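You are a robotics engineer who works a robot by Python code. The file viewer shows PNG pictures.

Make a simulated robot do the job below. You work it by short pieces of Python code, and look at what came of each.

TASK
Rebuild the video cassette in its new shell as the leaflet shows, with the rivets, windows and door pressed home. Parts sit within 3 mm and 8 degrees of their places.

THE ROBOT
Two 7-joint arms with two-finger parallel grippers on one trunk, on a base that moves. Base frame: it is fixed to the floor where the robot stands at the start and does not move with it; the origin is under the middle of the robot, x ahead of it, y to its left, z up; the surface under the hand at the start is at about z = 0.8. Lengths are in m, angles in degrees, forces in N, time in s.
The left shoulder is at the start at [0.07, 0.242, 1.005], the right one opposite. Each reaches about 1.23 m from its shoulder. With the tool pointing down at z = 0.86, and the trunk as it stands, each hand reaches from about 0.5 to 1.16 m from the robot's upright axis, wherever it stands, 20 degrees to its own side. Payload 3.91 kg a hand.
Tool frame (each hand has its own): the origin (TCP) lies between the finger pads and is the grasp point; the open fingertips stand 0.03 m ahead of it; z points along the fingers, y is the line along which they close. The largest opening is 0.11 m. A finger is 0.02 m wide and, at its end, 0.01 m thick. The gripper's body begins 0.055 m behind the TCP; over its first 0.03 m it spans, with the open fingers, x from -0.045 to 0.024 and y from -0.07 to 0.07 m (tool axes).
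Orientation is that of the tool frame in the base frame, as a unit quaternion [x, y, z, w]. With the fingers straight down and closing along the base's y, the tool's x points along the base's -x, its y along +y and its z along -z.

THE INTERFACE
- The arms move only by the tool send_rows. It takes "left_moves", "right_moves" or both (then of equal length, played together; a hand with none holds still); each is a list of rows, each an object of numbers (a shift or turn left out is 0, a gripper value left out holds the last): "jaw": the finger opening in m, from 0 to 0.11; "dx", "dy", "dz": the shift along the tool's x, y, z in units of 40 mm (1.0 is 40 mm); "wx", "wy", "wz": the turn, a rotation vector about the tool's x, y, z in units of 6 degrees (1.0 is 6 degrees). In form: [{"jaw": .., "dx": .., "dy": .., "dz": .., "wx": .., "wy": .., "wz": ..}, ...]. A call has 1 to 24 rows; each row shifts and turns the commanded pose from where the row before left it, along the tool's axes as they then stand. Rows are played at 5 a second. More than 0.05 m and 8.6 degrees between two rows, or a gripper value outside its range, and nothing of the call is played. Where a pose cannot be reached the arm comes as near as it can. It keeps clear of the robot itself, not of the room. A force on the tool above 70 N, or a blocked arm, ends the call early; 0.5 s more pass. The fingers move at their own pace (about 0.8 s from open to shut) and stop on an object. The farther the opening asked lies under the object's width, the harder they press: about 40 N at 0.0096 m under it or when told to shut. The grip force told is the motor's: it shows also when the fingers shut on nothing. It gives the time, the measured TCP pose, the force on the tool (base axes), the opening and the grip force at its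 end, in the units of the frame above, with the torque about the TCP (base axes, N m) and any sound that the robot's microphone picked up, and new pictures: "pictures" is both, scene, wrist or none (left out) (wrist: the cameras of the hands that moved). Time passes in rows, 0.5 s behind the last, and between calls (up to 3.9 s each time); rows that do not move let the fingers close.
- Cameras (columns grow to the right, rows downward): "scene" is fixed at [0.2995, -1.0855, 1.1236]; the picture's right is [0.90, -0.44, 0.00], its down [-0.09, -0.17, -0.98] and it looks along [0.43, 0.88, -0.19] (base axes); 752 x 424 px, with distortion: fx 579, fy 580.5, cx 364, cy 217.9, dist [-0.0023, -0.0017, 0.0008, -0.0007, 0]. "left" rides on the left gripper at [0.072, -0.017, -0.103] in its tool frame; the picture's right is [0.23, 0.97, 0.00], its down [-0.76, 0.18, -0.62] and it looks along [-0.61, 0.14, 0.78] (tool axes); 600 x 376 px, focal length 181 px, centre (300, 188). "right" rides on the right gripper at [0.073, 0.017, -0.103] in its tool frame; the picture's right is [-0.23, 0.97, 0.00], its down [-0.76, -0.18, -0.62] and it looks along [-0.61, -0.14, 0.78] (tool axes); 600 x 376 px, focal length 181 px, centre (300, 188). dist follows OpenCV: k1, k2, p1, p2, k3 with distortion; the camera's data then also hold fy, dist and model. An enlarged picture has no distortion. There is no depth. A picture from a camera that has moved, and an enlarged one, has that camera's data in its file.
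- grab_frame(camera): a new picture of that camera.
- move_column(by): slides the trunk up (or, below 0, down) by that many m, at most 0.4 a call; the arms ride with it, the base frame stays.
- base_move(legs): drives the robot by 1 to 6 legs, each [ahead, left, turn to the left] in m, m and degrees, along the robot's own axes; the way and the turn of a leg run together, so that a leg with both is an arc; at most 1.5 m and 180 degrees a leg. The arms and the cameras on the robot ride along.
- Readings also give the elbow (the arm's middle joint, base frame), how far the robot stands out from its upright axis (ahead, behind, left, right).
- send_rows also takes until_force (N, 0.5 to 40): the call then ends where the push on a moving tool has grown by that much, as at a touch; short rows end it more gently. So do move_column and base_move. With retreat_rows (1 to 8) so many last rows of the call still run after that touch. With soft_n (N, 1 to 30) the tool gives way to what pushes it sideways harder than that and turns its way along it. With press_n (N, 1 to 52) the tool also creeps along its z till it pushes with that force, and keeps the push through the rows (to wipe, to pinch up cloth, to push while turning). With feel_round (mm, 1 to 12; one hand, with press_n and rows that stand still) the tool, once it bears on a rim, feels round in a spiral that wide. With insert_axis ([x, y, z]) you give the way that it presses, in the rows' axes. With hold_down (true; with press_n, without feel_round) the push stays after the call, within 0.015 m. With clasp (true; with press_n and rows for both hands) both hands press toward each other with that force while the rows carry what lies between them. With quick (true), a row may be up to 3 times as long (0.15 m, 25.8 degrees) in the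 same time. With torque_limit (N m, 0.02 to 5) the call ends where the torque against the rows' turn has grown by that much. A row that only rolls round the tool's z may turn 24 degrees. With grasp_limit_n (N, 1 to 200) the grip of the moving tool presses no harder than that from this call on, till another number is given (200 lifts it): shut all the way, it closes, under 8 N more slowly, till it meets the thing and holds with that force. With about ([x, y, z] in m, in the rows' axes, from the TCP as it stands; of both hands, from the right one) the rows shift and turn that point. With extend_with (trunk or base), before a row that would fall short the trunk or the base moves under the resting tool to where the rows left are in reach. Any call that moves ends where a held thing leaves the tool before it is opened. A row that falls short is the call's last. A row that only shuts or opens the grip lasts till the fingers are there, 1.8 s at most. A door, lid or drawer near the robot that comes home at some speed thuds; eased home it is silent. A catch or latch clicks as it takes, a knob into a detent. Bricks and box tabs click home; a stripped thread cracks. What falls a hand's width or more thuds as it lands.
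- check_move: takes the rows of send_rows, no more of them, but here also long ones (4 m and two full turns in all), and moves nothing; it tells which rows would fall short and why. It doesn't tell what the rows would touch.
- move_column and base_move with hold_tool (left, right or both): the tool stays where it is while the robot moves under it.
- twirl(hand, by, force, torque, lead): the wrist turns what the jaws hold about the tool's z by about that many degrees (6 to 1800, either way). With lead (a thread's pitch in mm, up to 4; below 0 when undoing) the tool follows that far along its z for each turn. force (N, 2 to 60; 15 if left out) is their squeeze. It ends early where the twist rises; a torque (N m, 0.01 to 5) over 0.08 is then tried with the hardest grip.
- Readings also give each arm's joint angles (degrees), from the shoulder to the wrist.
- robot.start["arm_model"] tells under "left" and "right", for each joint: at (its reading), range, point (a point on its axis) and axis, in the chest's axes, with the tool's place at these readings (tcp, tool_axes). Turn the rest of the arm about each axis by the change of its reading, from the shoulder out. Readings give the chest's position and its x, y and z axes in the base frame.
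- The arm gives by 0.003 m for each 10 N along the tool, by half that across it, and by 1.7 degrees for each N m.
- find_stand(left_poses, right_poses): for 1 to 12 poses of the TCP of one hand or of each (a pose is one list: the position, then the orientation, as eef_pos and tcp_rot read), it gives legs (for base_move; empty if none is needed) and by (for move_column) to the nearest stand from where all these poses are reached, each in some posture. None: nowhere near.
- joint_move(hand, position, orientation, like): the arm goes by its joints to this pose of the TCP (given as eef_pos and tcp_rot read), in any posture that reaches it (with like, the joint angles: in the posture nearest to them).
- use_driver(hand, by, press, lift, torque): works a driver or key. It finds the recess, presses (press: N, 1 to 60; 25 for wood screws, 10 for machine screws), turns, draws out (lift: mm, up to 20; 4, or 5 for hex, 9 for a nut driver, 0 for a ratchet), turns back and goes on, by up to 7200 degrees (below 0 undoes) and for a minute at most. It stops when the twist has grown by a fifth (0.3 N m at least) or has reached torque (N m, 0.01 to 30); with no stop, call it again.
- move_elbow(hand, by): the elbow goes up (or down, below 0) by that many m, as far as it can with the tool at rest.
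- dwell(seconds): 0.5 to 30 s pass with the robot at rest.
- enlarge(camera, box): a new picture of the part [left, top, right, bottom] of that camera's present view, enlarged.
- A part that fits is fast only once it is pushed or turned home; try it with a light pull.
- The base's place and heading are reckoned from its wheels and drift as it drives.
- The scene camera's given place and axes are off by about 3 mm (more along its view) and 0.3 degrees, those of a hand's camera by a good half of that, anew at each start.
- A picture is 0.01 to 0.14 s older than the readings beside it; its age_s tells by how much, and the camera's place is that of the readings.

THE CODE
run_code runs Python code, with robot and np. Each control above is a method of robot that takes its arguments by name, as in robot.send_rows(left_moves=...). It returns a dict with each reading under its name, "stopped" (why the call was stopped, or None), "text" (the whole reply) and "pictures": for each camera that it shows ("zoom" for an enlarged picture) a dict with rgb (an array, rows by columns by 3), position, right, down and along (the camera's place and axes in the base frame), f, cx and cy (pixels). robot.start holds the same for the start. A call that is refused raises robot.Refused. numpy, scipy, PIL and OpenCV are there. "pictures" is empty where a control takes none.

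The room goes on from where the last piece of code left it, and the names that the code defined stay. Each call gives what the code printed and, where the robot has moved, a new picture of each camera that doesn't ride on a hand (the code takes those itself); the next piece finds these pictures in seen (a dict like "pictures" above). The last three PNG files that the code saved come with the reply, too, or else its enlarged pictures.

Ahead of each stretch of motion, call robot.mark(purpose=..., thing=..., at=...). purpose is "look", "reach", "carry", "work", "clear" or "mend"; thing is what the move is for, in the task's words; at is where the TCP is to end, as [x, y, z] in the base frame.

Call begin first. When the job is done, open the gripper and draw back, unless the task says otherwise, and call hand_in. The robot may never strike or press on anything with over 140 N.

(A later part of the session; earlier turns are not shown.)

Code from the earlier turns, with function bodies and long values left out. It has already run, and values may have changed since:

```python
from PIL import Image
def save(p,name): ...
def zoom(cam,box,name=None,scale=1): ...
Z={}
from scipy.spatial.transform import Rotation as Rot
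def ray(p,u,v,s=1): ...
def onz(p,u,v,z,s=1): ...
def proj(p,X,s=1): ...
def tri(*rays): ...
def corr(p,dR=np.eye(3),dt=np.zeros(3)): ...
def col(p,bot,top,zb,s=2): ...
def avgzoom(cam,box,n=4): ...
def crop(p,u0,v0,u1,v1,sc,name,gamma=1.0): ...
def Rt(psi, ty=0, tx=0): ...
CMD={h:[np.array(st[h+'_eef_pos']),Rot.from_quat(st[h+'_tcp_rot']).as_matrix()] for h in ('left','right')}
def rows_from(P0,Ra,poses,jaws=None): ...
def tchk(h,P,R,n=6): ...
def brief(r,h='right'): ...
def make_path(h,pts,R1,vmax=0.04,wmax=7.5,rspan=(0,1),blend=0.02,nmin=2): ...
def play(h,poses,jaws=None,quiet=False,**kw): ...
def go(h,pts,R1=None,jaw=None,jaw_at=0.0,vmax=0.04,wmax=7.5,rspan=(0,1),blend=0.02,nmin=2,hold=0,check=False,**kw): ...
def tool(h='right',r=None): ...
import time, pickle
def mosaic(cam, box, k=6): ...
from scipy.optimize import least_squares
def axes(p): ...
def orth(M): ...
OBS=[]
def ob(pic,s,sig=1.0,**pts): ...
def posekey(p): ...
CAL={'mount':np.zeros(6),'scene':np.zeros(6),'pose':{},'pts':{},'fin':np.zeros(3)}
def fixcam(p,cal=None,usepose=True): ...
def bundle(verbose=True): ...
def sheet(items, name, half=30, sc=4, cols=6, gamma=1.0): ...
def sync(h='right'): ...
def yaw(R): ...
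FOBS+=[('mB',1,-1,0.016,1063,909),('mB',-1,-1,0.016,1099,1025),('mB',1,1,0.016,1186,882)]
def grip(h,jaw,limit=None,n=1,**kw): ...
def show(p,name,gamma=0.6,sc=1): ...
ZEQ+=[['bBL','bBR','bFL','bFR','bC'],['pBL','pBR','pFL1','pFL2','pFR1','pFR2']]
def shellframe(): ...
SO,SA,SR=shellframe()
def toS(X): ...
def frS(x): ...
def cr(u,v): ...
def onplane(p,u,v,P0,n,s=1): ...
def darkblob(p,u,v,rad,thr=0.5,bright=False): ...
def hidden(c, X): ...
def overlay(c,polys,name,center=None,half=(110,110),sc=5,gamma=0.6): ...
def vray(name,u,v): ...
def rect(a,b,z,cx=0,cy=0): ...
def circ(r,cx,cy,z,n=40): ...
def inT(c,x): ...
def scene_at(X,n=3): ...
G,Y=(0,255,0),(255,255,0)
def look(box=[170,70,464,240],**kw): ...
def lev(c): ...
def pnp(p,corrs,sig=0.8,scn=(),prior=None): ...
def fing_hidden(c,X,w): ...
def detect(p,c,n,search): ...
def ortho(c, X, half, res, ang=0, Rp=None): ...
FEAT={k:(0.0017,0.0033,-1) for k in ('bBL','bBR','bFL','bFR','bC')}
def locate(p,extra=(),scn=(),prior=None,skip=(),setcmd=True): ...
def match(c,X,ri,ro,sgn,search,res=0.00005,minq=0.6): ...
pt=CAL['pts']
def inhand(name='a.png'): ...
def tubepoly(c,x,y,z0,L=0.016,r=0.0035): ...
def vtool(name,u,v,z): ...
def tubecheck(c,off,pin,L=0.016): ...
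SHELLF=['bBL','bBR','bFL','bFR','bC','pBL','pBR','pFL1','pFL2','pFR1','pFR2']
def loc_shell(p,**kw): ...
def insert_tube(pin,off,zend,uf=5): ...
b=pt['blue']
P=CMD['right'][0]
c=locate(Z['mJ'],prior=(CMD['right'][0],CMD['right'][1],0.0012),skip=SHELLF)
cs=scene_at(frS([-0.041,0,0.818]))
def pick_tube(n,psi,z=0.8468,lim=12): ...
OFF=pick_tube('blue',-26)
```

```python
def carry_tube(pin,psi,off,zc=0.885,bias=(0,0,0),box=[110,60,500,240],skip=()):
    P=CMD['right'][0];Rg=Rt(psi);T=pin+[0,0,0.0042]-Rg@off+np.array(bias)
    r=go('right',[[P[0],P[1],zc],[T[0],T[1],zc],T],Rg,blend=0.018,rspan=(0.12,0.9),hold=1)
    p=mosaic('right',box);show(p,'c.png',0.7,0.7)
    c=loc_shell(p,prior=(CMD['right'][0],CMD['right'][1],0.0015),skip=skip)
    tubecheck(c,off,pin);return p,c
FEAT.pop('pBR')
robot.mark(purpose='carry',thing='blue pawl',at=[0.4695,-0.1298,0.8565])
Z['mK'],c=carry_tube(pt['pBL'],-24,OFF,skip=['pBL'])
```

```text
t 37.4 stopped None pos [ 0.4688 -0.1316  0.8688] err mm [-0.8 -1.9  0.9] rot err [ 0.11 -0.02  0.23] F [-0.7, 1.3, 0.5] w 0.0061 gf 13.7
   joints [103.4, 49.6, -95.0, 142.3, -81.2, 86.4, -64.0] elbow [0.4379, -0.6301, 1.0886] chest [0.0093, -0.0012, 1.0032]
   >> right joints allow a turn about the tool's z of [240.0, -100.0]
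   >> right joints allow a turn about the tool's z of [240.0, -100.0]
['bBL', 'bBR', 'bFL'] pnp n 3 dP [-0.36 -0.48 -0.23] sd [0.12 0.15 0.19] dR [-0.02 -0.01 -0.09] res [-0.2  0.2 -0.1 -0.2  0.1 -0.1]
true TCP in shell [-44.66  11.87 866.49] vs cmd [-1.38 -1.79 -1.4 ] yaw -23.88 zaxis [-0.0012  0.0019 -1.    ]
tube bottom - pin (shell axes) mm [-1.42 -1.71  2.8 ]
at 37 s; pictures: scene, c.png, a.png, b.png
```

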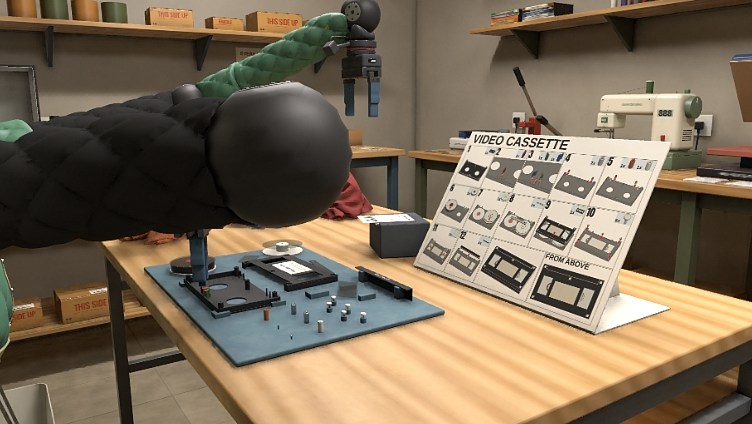

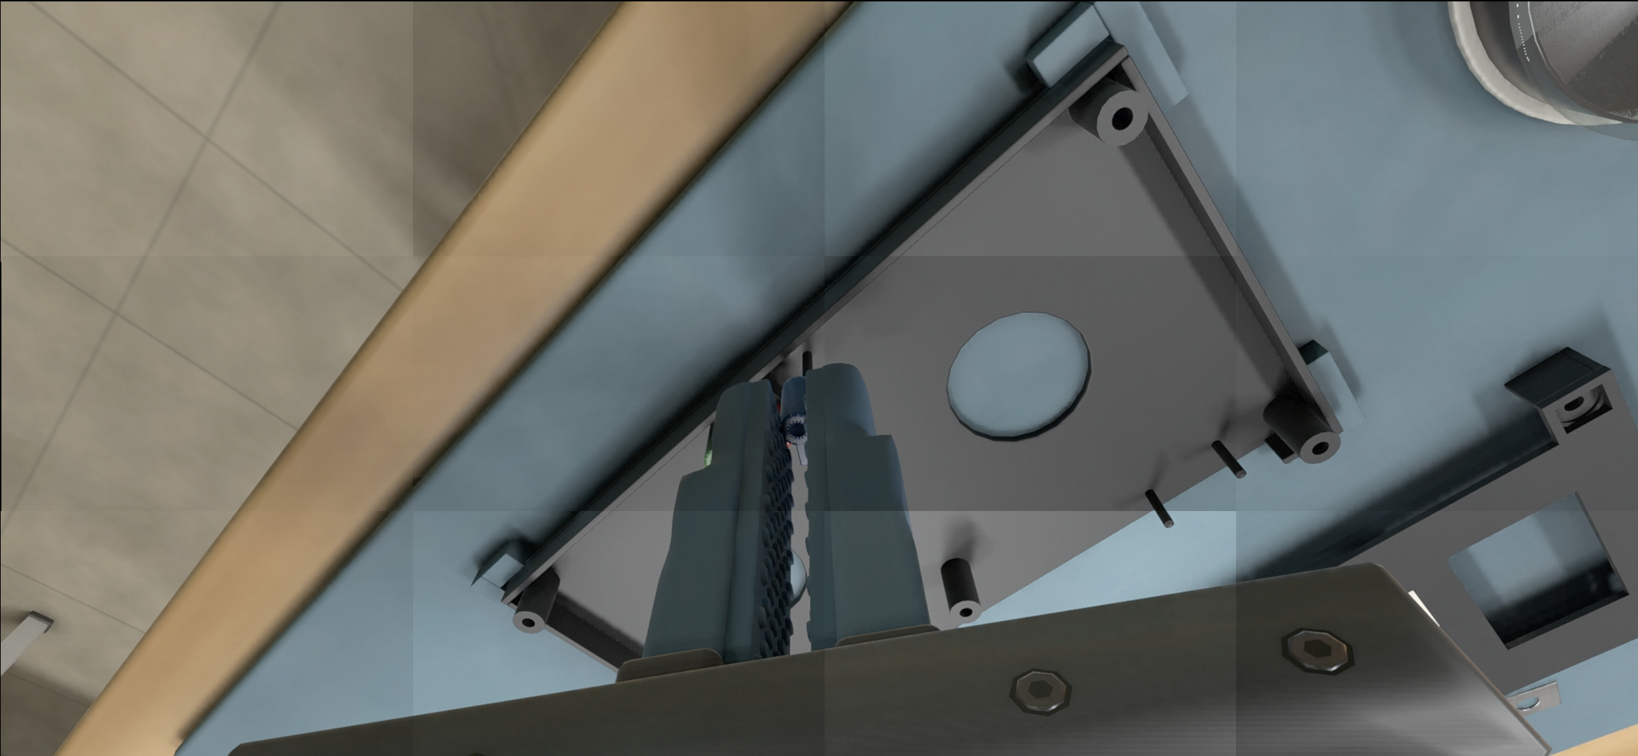

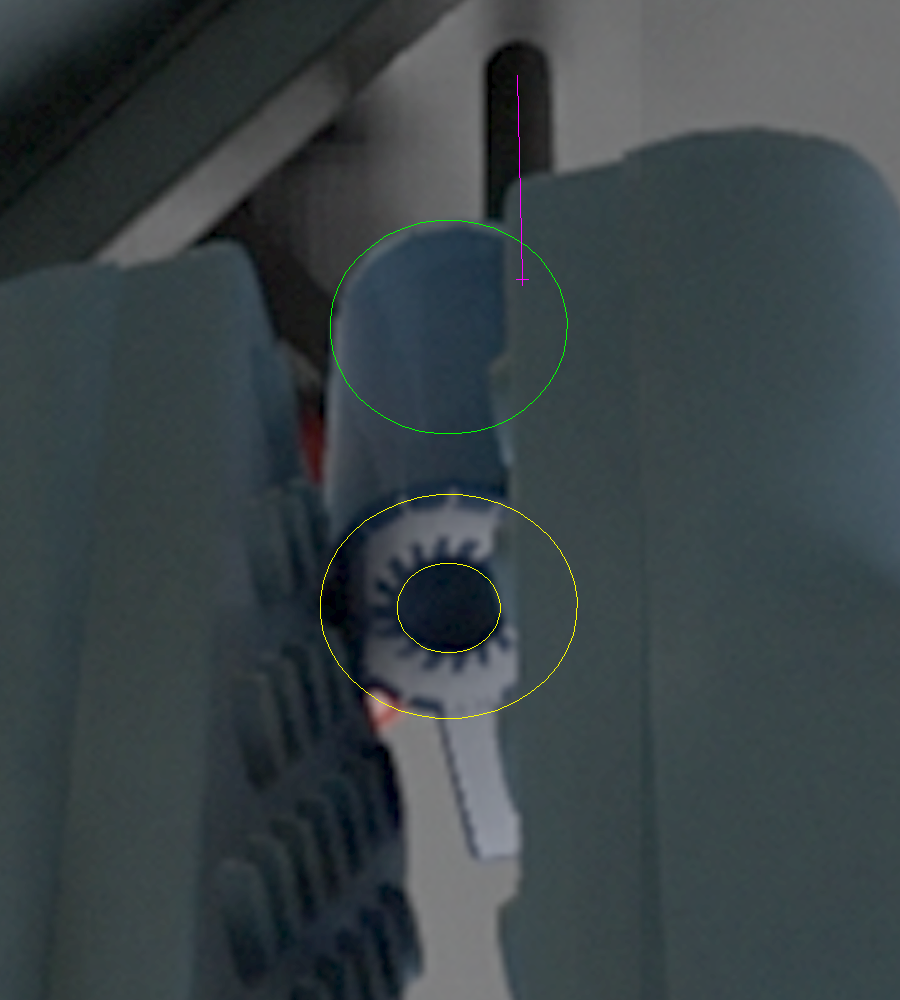

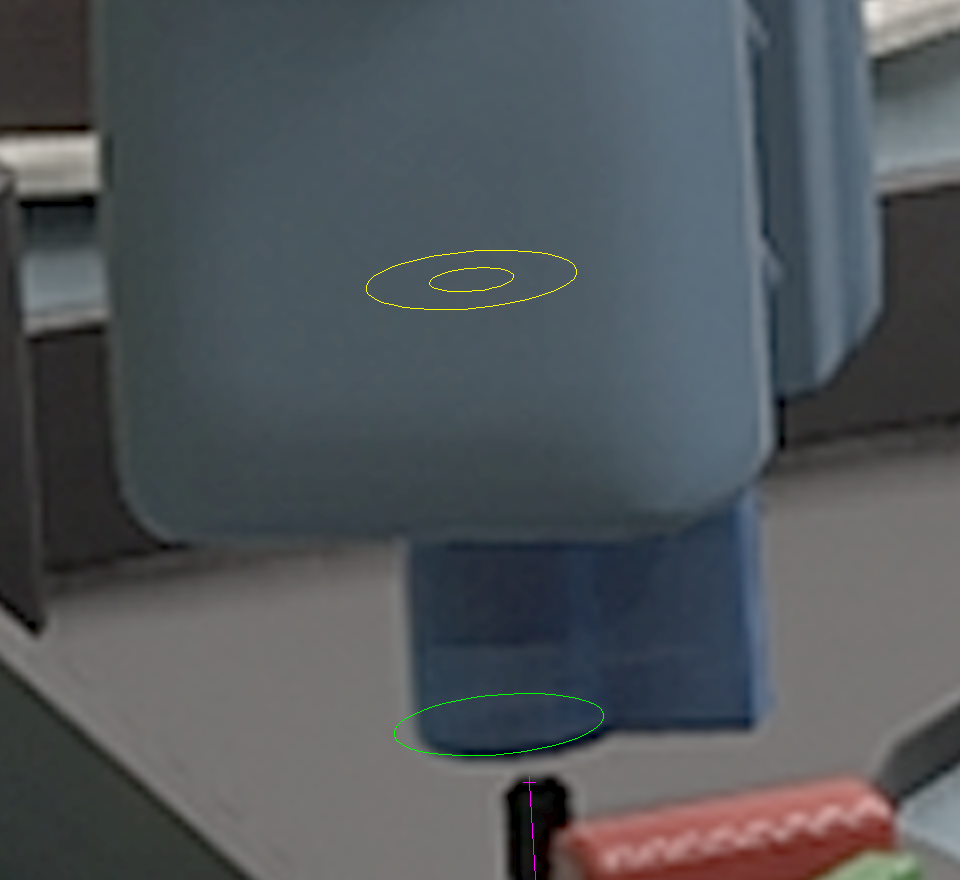

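```python
OFF=OFF+[-0.0003,0.0001,0]
r=insert_tube(pt['pBL'],OFF,0.8565)
p=mosaic('right',[110,60,500,240]);c=loc_shell(p,skip=['pBL']);tubecheck(c,OFF,pt['pBL'])
```

```text
t 39.5 stopped None pos [ 0.4688 -0.1297  0.8586] err mm [-0.5  0.1  2.1] rot err [-0.11 -0.07  0.12] F [-0.2, 0.0, -0.3] w 0.0061 gf 13.2
   joints [102.5, 49.1, -95.5, 142.2, -82.4, 86.2, -63.7] elbow [0.4394, -0.6266, 1.084] chest [0.0092, -0.001, 1.0031]
   >> right joints allow a turn about the tool's z of [240.0, -100.0]
   >> right_mean force [-0.15, -0.08, -0.08]
   >> right joints allow a turn about the tool's z of [240.0, -100.0]
['bBL', 'bBR', 'bFL'] pnp n 3 dP [ 0.02 -1.07 -0.57] sd [0.11 0.14 0.19] dR [ 0.04  0.02 -0.12] res [-0.1  0.2 -0.1 -0.2  0.1 -0.1]
true TCP in shell [-43.47  14.11 857.34] vs cmd [0.09 0.46 0.84] yaw -23.87 zaxis [-0.0022  0.0001 -1.    ]
tube bottom - pin (shell axes) mm [ 0.04  0.4  -6.35]
at 40 s; pictures: scene, a.png, b.png
```

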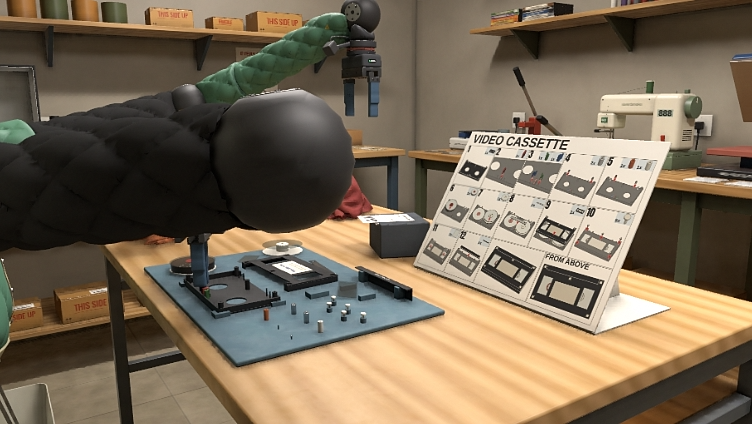

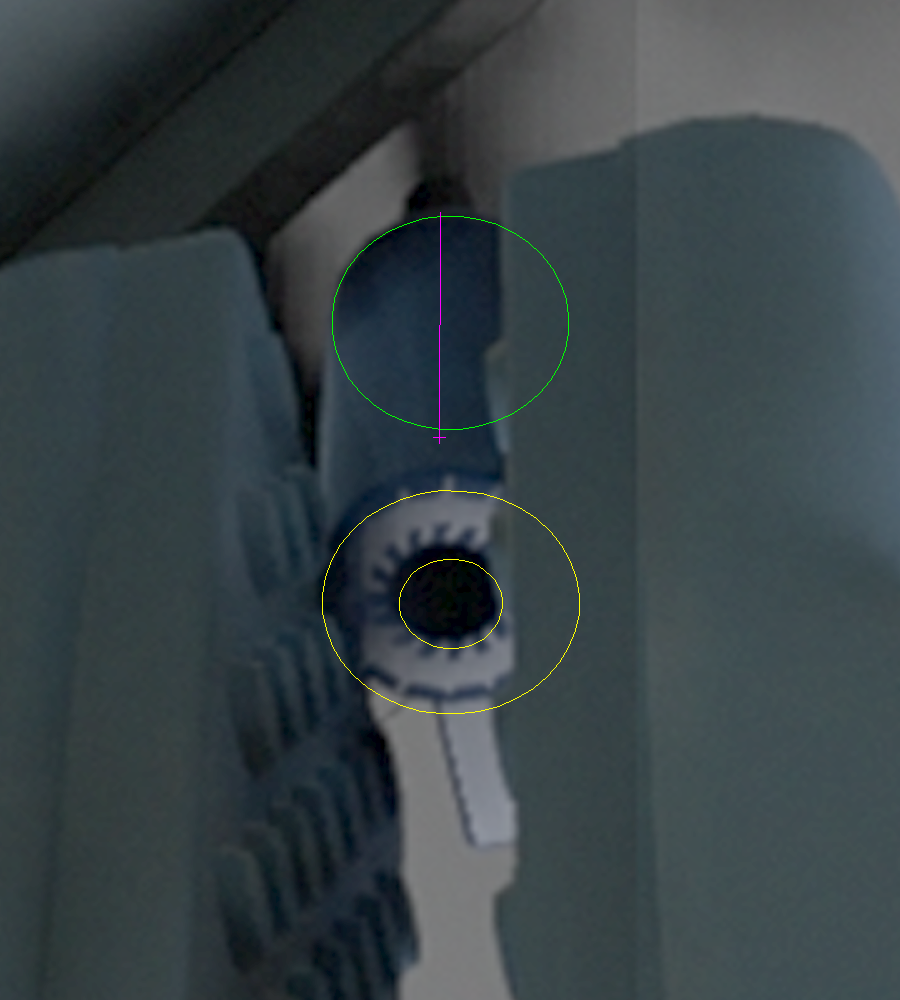

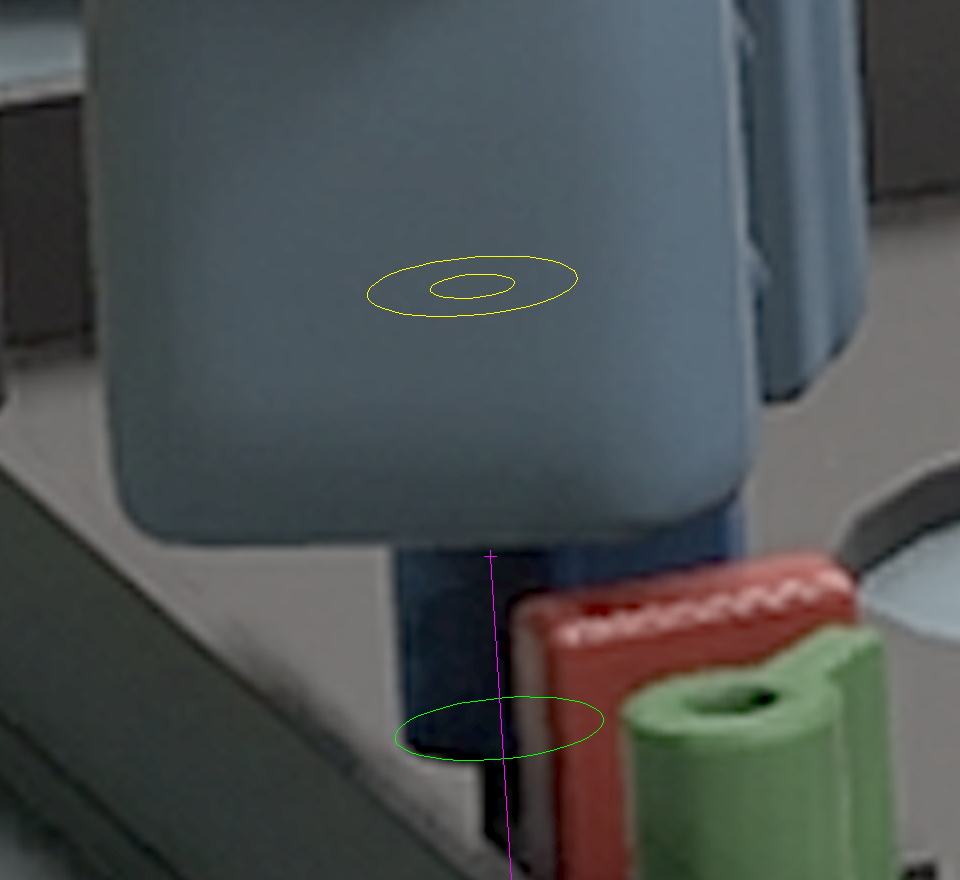

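```python
def release_and_reach(prev,n,thing,psi,zc=0.882,box=[150,0,540,230]):
    robot.mark(purpose='clear',thing=prev,at=list(CMD['right'][0]))
    r=grip('right',0.012,quiet=True)
    b=pt[n];P=CMD['right'][0]
    robot.mark(purpose='reach',thing=thing,at=[b[0],b[1],0.8468])
    r=go('right',[[P[0],P[1],zc],[b[0],b[1],zc],[b[0],b[1],0.864]],Rt(psi),jaw=0.018,jaw_at=0.12,rspan=(0.1,0.92),blend=0.018,hold=1)
    p=mosaic('right',box);show(p,'c.png',0.8,0.7)
    c=locate(p,prior=(CMD['right'][0],CMD['right'][1],0.0015))
    return p,c
FEAT.pop('pBL')
Z['mL'],c=release_and_reach('blue pawl','steel1','steel roller',-10)
cs=scene_at(frS([-0.041,0,0.818]))
overlay(cs,[(circ(0.0035,*pt['pBR'][:2],0.825),Y),(circ(0.0035,*pt['pBL'][:2],0.825),Y)],'b.png',half=(70,60),sc=8)
```

```text
t 42.4 stopped None pos [ 0.5809 -0.2785  0.8651] err mm [ 1.4 -1.1  1.1] rot err [-0.15 -0.45  0.02] F [-0.1, 0.4, 0.1] w 0.0175 gf 0.1
   joints [100.9, 64.6, -95.0, 130.7, -84.2, 90.5, -104.0] elbow [0.3296, -0.7156, 1.0516] chest [0.0102, -0.002, 1.004]
   >> right joints allow a turn about the tool's z of [270.0, -60.0]
   >> right joints allow a turn about the tool's z of [270.0, -60.0]
['bFR', 'bC', 'pFR1', 'pFR2', 'orange', 'white', 'steel1', 'steel2'] pnp n 8 dP [ 0.33 -0.69 -1.35] sd [0.12 0.11 0.11] dR [0.08 0.02 0.1 ] res [-4.3  0.4  1.1  0.5 -1.4 -1.4 -0.9 -0.4  2.2 -0.3 -0.7  0.3  1.6  0.6  0.5  0.3]
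true TCP in shell [  50.31 -144.53  864.79] vs cmd [0.36 0.51 0.79] yaw -9.9 zaxis [ 0.002  -0.0014 -1.    ]
at 42 s; pictures: scene, c.png, b.png
```

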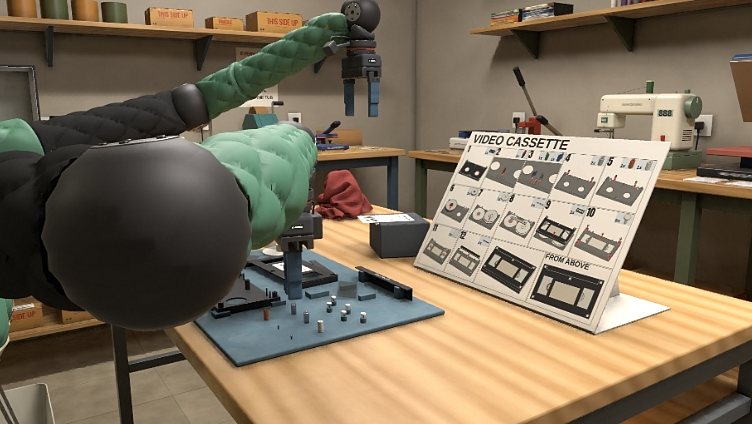

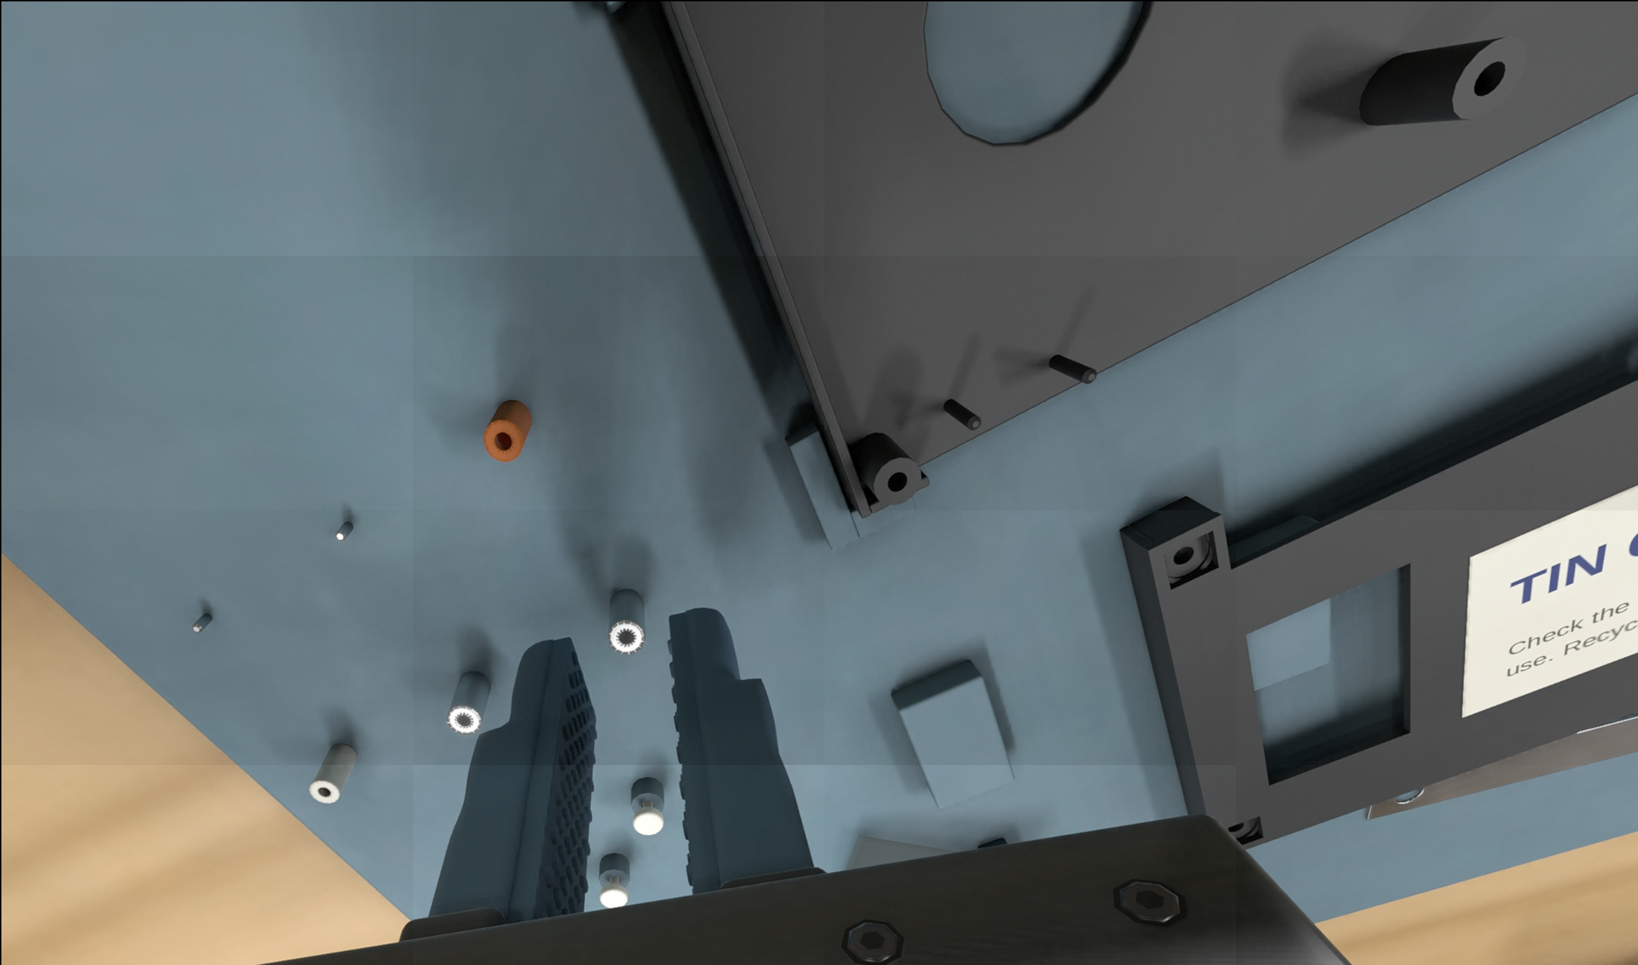

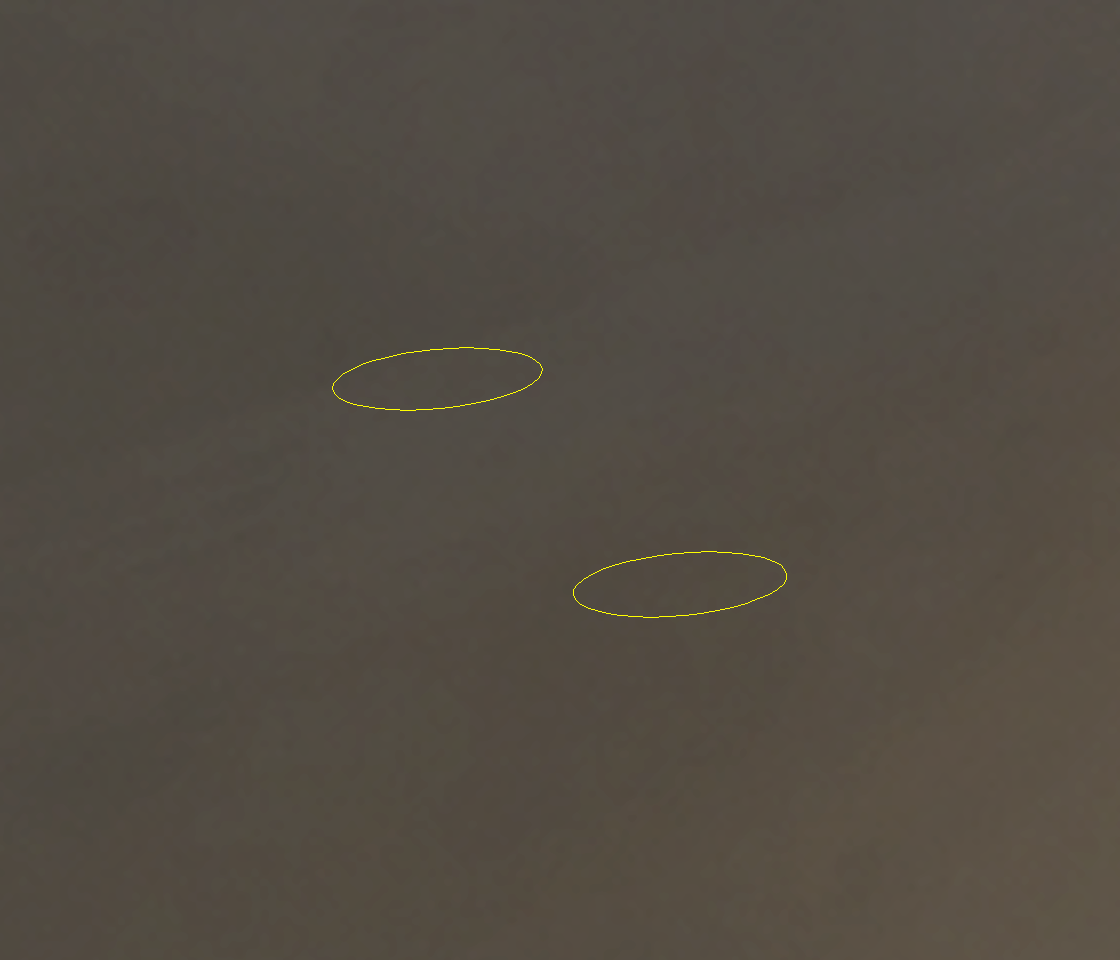

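```python
sheet([(Z['mL'],k,*uv) for k,uv in c['used'].items()],'a.png',half=30,sc=4,cols=4,gamma=0.6)
```

```text
at 42 s; pictures: a.png
```

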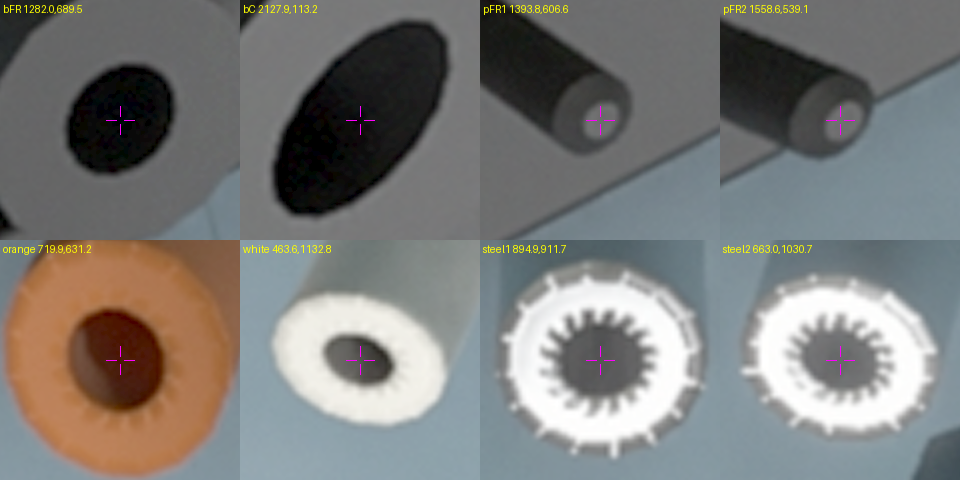

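```python
import io,contextlib
def shellpts(g):
    bf,bl,cf,pbf,pbl,f1,l1,f2,l2,zb,zp=g
    return dict(bBL=[-bf,bl,zb],bBR=[-bf,-bl,zb],bFL=[bf,bl,zb],bFR=[bf,-bl,zb],bC=[cf,0,zb],pBL=[pbf,pbl,zp],pBR=[pbf,-pbl,zp],pFL1=[f1,l1,zp],pFR1=[f1,-l1,zp],pFL2=[f2,l2,zp],pFR2=[f2,-l2,zp])
GEO=np.array([0.0445,0.0866,0.0322,-0.0435,0.0135,0.043,0.0708,0.0452,0.0518,0.8264,0.823])
def place(sp,x):
    c_,s_=np.cos(sp[2]),np.sin(sp[2]);return np.array([sp[0]+c_*x[0]-s_*x[1],sp[1]+s_*x[0]+c_*x[1],x[2]])
FEAT0={k:(0.0017,0.0033,-1) for k in ('bBL','bBR','bFL','bFR','bC')}
FEAT0.update({k:(0.00055,0.00095,1) for k in ('pBL','pBR','pFL1','pFL2','pFR1','pFR2')})
FEAT0.update({k:(0.0014,0.0028,-1) for k in ('orange','blue','green','white','steel1','steel2')})
gone={'mG':[], 'mH':['green','pBR'],'mI':['green','pBR'],'mJ':['green','pBR'],'mK':['green','pBR','blue','pBL'],'mL':['green','pBR','blue','pBL']}
for k,gl in gone.items():
    cc=fixcam(Z[k]);d={}
    for n,(ri,ro,sg) in FEAT0.items():
        X=pt[n]
        if n in gl or hidden(cc,X) or fing_hidden(cc,X,0.018 if k in('mG','mJ','mL') else 0.006): continue
        b=match(cc,X,ri,ro,sg,0.0012 if ri>0.001 else 0.0008,minq=0.75 if ri>0.001 else 0.6)
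        if b is not None: d[n]=proj(cc,b[0])
    ob(k,1,0.7,**d);print(k,list(d))
EP={'mG':1,'mH':1,'mI':2,'mJ':2,'mK':2,'mL':3}
def bundle2():
    global GEO,SPS
    names=sorted({o[1] for o in OBS if o[1] not in SHELLF and o[1] in CAL['pts']})
    obs=[o for o in OBS if o[1] in names or o[1] in SHELLF]
    keys=sorted({posekey(Z[o[0]]) for o in obs if Z[o[0]]['cam']=='right'})
    pics=sorted({o[0] for o in obs}|{o[0] for o in FOBS});ne=max(EP.values())+1
    def unpack(x):
        cal={'mount':x[:6],'scene':x[6:12],'fin':x[12:15]};i=15
        g=x[i:i+11];i+=11;sps=x[i:i+3*ne].reshape(-1,3);i+=3*ne
        cal['pose']={k:x[i+6*j:i+6*j+6] for j,k in enumerate(keys)};i+=6*len(keys)
        cal['pts']=dict(zip(names,x[i:].reshape(-1,3)));return cal,g,sps
    def res(x,split=False):
        cal,g,sps=unpack(x);C={k:fixcam(Z[k],cal) for k in pics};S_=shellpts(g)
        r=[(proj(C[o[0]],place(sps[EP.get(o[0],0)],S_[o[1]]) if o[1] in S_ else cal['pts'][o[1]])-o[2:4])/o[4] for o in obs]
        f=cal['fin']
        rf=[(proj(C[o[0]],inT(C[o[0]],[o[1]*(0.0095+f[0]),o[2]*(o[3]/2+f[1]),0.0295+f[2]]))-o[4:6])/1.5 for o in FOBS]
        if split: return r
        pr=[cal['mount'][:3]/0.0018,cal['mount'][3:]/np.radians(0.2),cal['scene'][:3]/0.004,cal['scene'][3:]/np.radians(0.3),f/0.0006,(np.diff(sps,axis=0)/[0.0004,0.0004,0.003]).ravel()]
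        for k in keys: pr+=[cal['pose'][k][:3]/0.0007,cal['pose'][k][3:]/np.radians(0.13)]
        for gq in ZEQ:
            zs=np.array([cal['pts'][n][2] for n in gq if n in names])
            if len(zs): pr.append((zs-zs.mean())/0.0001)
        return np.concatenate(r+rf+pr)
    x0=np.r_[CAL['mount'],CAL['scene'],CAL['fin'],GEO,np.tile([SO[0],SO[1],np.radians(SA)],ne),np.concatenate([CAL['pose'].get(k,np.zeros(6)) for k in keys]),np.ravel([CAL['pts'][n] for n in names])]
    s=least_squares(res,x0,x_scale=0.001,loss='soft_l1',f_scale=2.0,max_nfev=25)
    cal,GEO,SPS=unpack(s.x);sd=np.sqrt(np.diag(np.linalg.inv(s.jac.T@s.jac)))
    CAL['pose'].update(cal['pose']);CAL['pts'].update(cal['pts'])
    for k in ('mount','scene','fin'): CAL[k]=cal[k]
    r=res(s.x,True)
    print('rms',np.sqrt(np.mean(np.square(r))),'mount',CAL['mount'][:3]*1000,'+-',sd[:3]*1000,np.degrees(CAL['mount'][3:]),'scene',CAL['scene'][:3]*1000,np.degrees(CAL['scene'][3:]))
    print('geo',(GEO*1000).round(2));print('shell poses',[(q[:2].round(5).tolist(),round(np.degrees(q[2]),2)) for q in SPS])
    for o,e in zip(obs,r):
        if np.linalg.norm(e)>2.2: print('  big',o[0],o[1],e.round(1))
def setshell(sp):
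    global SO,SA,SR
    SO=np.array([sp[0],sp[1],0]);SA=np.degrees(sp[2]);SR=Rot.from_euler('z',SA,degrees=True).as_matrix()
    for n,x in shellpts(GEO).items(): CAL['pts'][n]=place(sp,x)
t0=time.time();bundle2();setshell(SPS[-1]);pt=CAL['pts'];print(time.time()-t0)
for n in ('steel1','steel2','orange','white','rivA'): print(n,pt[n])
CMD['right'][0]=fixcam(Z['mL'])['P'];c=locate(Z['mL'])
```

```text
mG ['bBR', 'bC', 'pBR', 'orange', 'blue', 'green']
mH ['bBL', 'bBR', 'bFR', 'pBL', 'orange', 'steel1']
mI ['bBL', 'bBR', 'bFR', 'pBL', 'orange', 'steel1']
mJ ['bFR', 'orange', 'blue', 'white', 'steel1']
mK ['bBL', 'bBR', 'bFL']
mL ['bFR', 'bC', 'pFR1', 'pFR2', 'orange', 'white', 'steel1', 'steel2']
rms 0.5118033195799786 mount [ 1.6135  1.1657 -0.4398] +- [0.2722 0.1824 0.6552] [0.0611 0.0197 0.0254] scene [ 5.2744  2.7928 -2.0248] [0.0037 0.0582 0.4097]
geo [ 44.63  86.76  32.09 -43.57  13.53  43.12  71.15  45.3   52.13 826.45 823.03]
shell poses [([0.51358, -0.13818], np.float64(6.27)), ([0.51389, -0.1379], np.float64(6.26)), ([0.51406, -0.13767], np.float64(6.29)), ([0.51403, -0.1376], np.float64(6.32))]
  big r1 w4 [-2.3 -0.1]
6.687487363815308
steel1 [ 0.5793 -0.2772  0.8222]
steel2 [ 0.584  -0.32    0.8223]
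orange [ 0.5345 -0.2821  0.8223]
white [ 0.5887 -0.3628  0.8223]
rivA [ 0.6315 -0.2934  0.8203]
['bFR', 'bC', 'pFR1', 'pFR2', 'orange', 'white', 'steel1', 'steel2'] pnp n 8 dP [ 0.03 -0.21 -0.86] sd [0.13 0.08 0.1 ] dR [0.02 0.03 0.02] res [-0.2  0.2 -0.   0.1  0.1 -0.2  0.1 -0.1 -0.3  0.3 -0.  -0.2  0.3 -0.1  0.1 -0.2]
true TCP in shell [  49.81 -145.12  865.28] vs cmd [ 0.01 -0.    0.  ] yaw -9.99 zaxis [ 0.0017 -0.0024 -1.    ]
at 42 s; pictures: none, as the robot has not moved
```

```python
OFF=pick_tube('steel1',-10)
robot.mark(purpose='carry',thing='steel roller',at=[pt['pFL1'][0],pt['pFL1'][1],0.858])
Z['mM'],c=carry_tube(pt['pFL1'],-10,OFF,skip=['pFL1'],box=[60,0,450,230])
```

```text
t 44.7 stopped None pos [ 0.5802 -0.2783  0.8468] err mm [ 0.9 -1.1  0. ] rot err [-0.02 -0.23  0.02] F [-0.4, 0.7, 1.7] w 0.0061 gf 31.7
   joints [100.3, 64.7, -96.7, 130.8, -85.6, 89.0, -104.2] elbow [0.3292, -0.7153, 1.0461] chest [0.0093, -0.0028, 1.0044]
   >> right joints allow a turn about the tool's z of [270.0, -60.0]
   >> right_mean force [-0.13, -0.04, 0.68]
   >> right joints allow a turn about the tool's z of [270.0, -60.0]
top [-0.1331 -0.1455 24.762 ] 0.43510973
t 47.0 stopped None pos [ 0.5504 -0.0622  0.8684] err mm [ 1.4 -0.2  0.4] rot err [-0.02 -0.23  0.02] F [0.3, -0.4, -0.6] w 0.0061 gf 31.6
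   joints [102.1, 39.8, -94.8, 130.3, -81.7, 86.4, -80.1] elbow [0.5007, -0.5626, 1.0901] chest [0.0097, -0.0001, 1.0016]
   >> right joints allow a turn about the tool's z of [270.0, -90.0]
   >> right joints allow a turn about the tool's z of [270.0, -90.0]
['bBL', 'bBR', 'bFL', 'bFR', 'bC', 'pFR1'] pnp n 6 dP [ 0.04 -0.11 -0.3 ] sd [0.1  0.08 0.17] dR [0.05 0.06 0.  ] res [-0.1  0.1 -0.2  0.   0.   0.  -0.2  0.2  0.1  0.1  0.5 -0.6]
true TCP in shell [ 44.01  71.91 868.02] vs cmd [0.98 0.59 0.03] yaw -9.98 zaxis [-0.0022  0.0005 -1.    ]
tube bottom - pin (shell axes) mm [0.89 0.62 4.23]
at 47 s; pictures: scene, c.png, a.png, b.png
```

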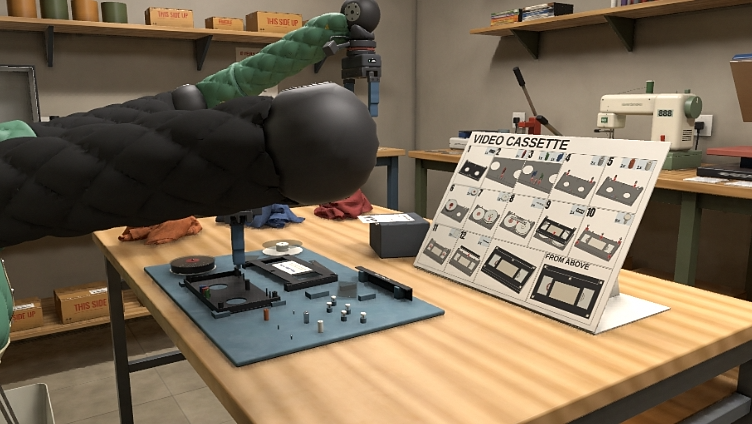

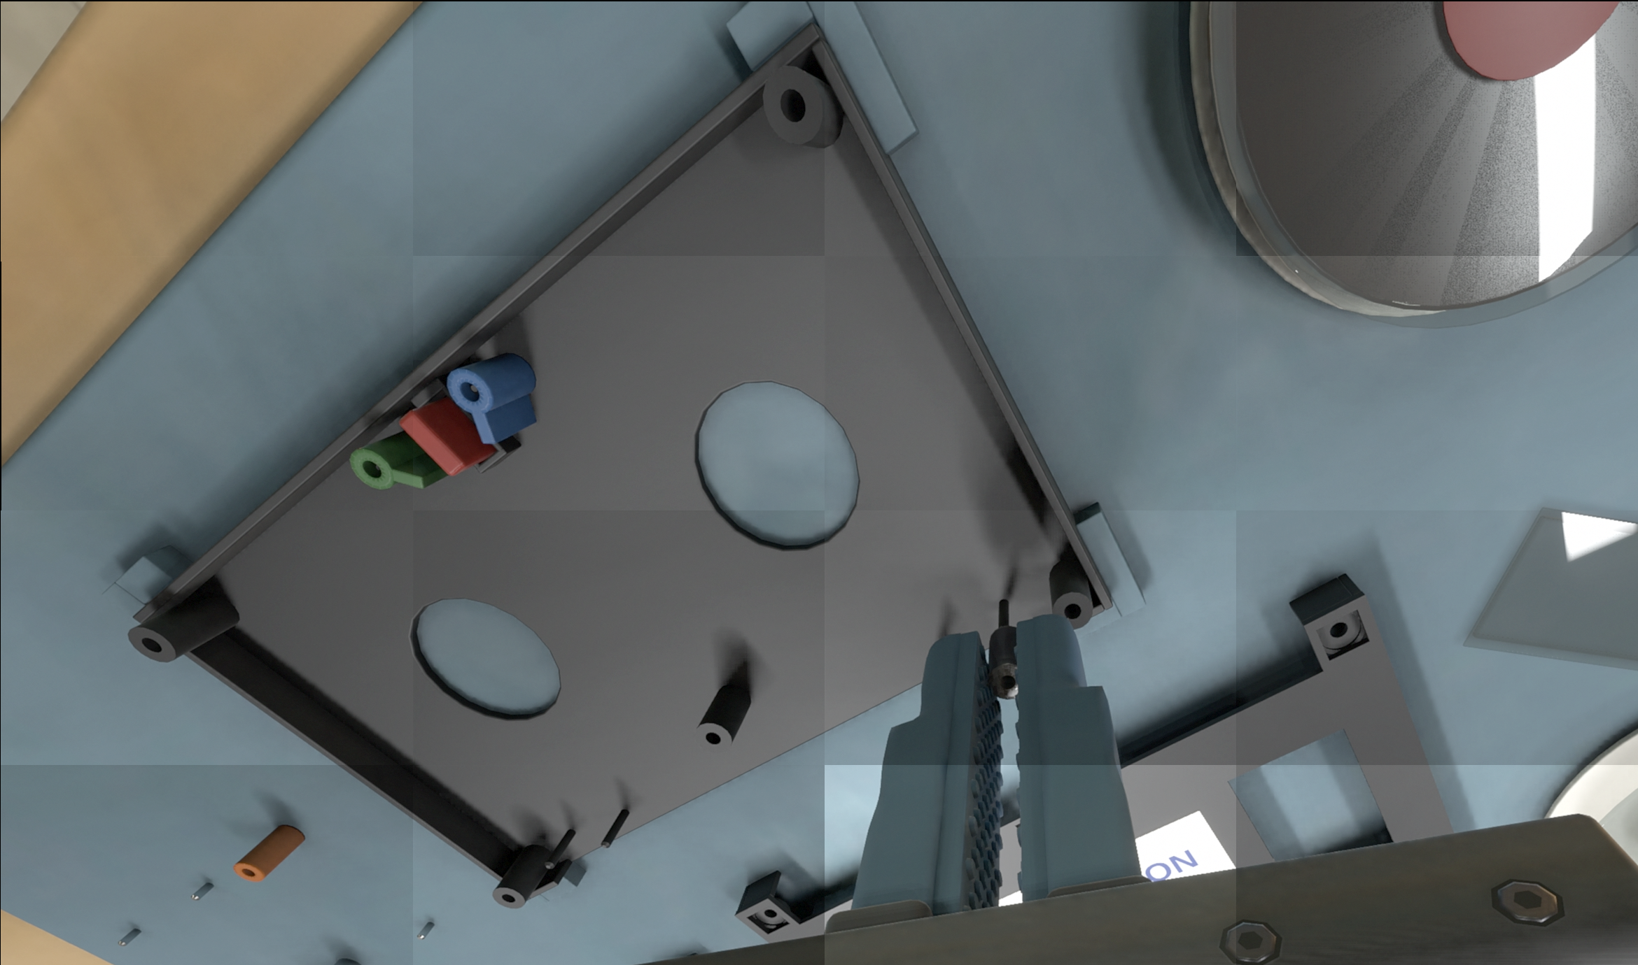

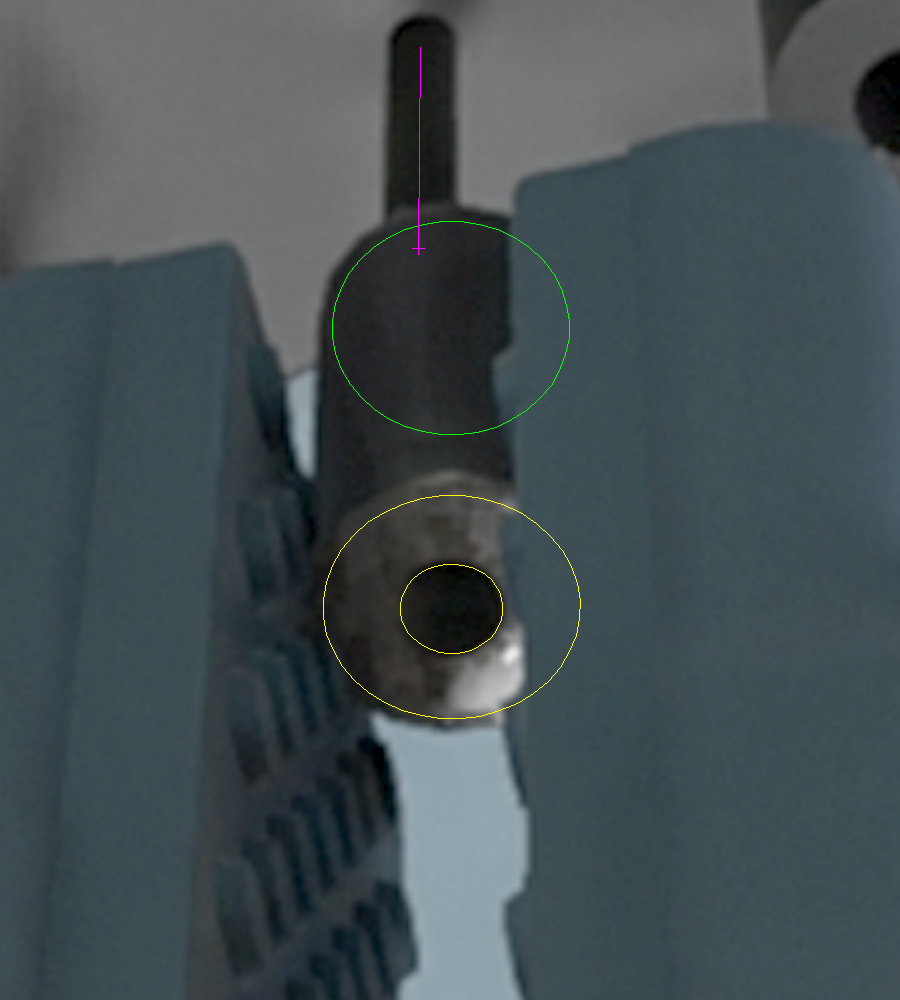

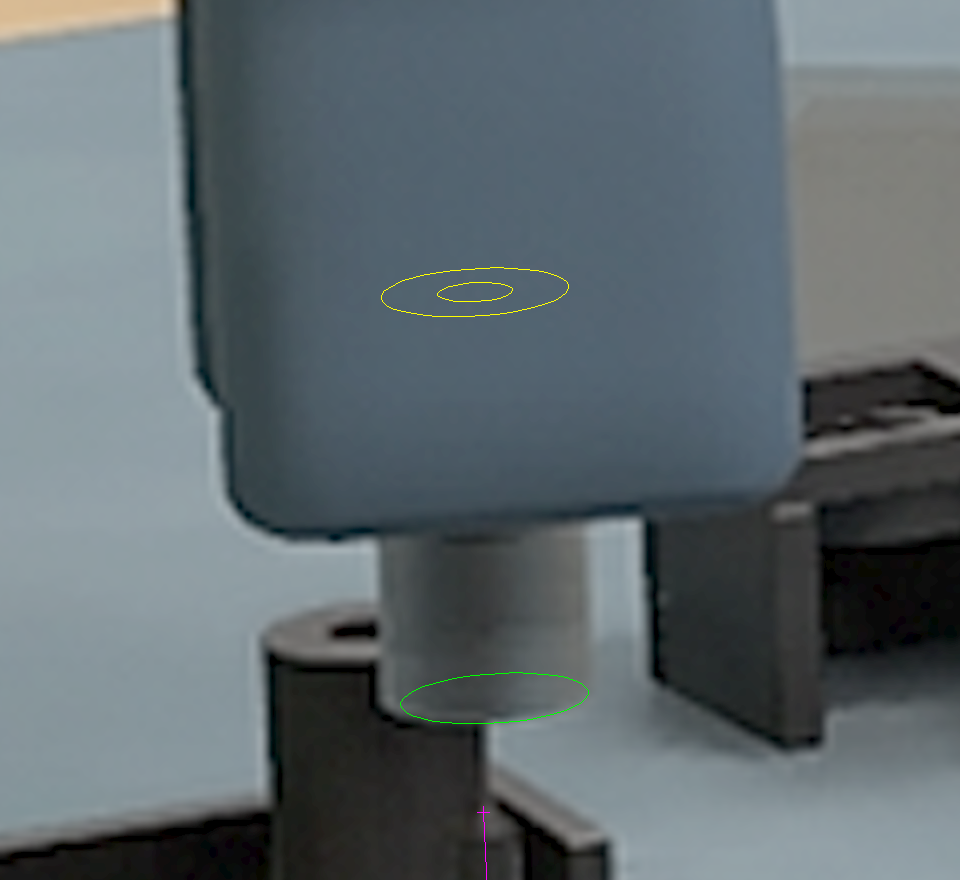

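```python
im,back=ortho(c,frS([-0.041,0,0.825]),(0.012,0.022),0.00004,ang=SA);im=Image.fromarray((255*(im/255.)**0.7).astype(np.uint8));im.save('c.png')
OFF=OFF+[0.0002,0,0]
r=insert_tube(pt['pFL1'],OFF,0.8577)
p=mosaic('right',[60,0,450,230]);c=loc_shell(p,skip=['pFL1']);tubecheck(c,OFF,pt['pFL1'])
```

```text
t 49.0 stopped None pos [ 0.55   -0.0635  0.8579] err mm [ 0.8 -1.5  0.2] rot err [-0.17 -0.46 -0.  ] F [0.2, 0.1, -0.7] w 0.0061 gf 32.0
   joints [101.3, 39.9, -95.2, 130.6, -82.8, 86.0, -79.9] elbow [0.4983, -0.5611, 1.0842] chest [0.0097, 0.0001, 1.0016]
   >> right joints allow a turn about the tool's z of [250.0, -90.0]
   >> right_mean force [-0.13, -0.6, 0.23]
   >> right joints allow a turn about the tool's z of [250.0, -90.0]
['bBL', 'bBR', 'bFL', 'bFR', 'bC', 'pFR1'] pnp n 6 dP [-0.25 -0.54  0.41] sd [0.09 0.08 0.18] dR [ 0.04  0.08 -0.01] res [ 0.3 -0.6 -0.2  0.1 -2.   0.7  0.   0.4  0.4  0.2  0.7 -0.5]
true TCP in shell [ 43.02  71.1  857.89] vs cmd [-0.3  -0.14  0.19] yaw -10.02 zaxis [-0.0017  0.0008 -1.    ]
tube bottom - pin (shell axes) mm [-0.28 -0.13 -5.91]
at 49 s; pictures: scene, c.png, a.png, b.png
```

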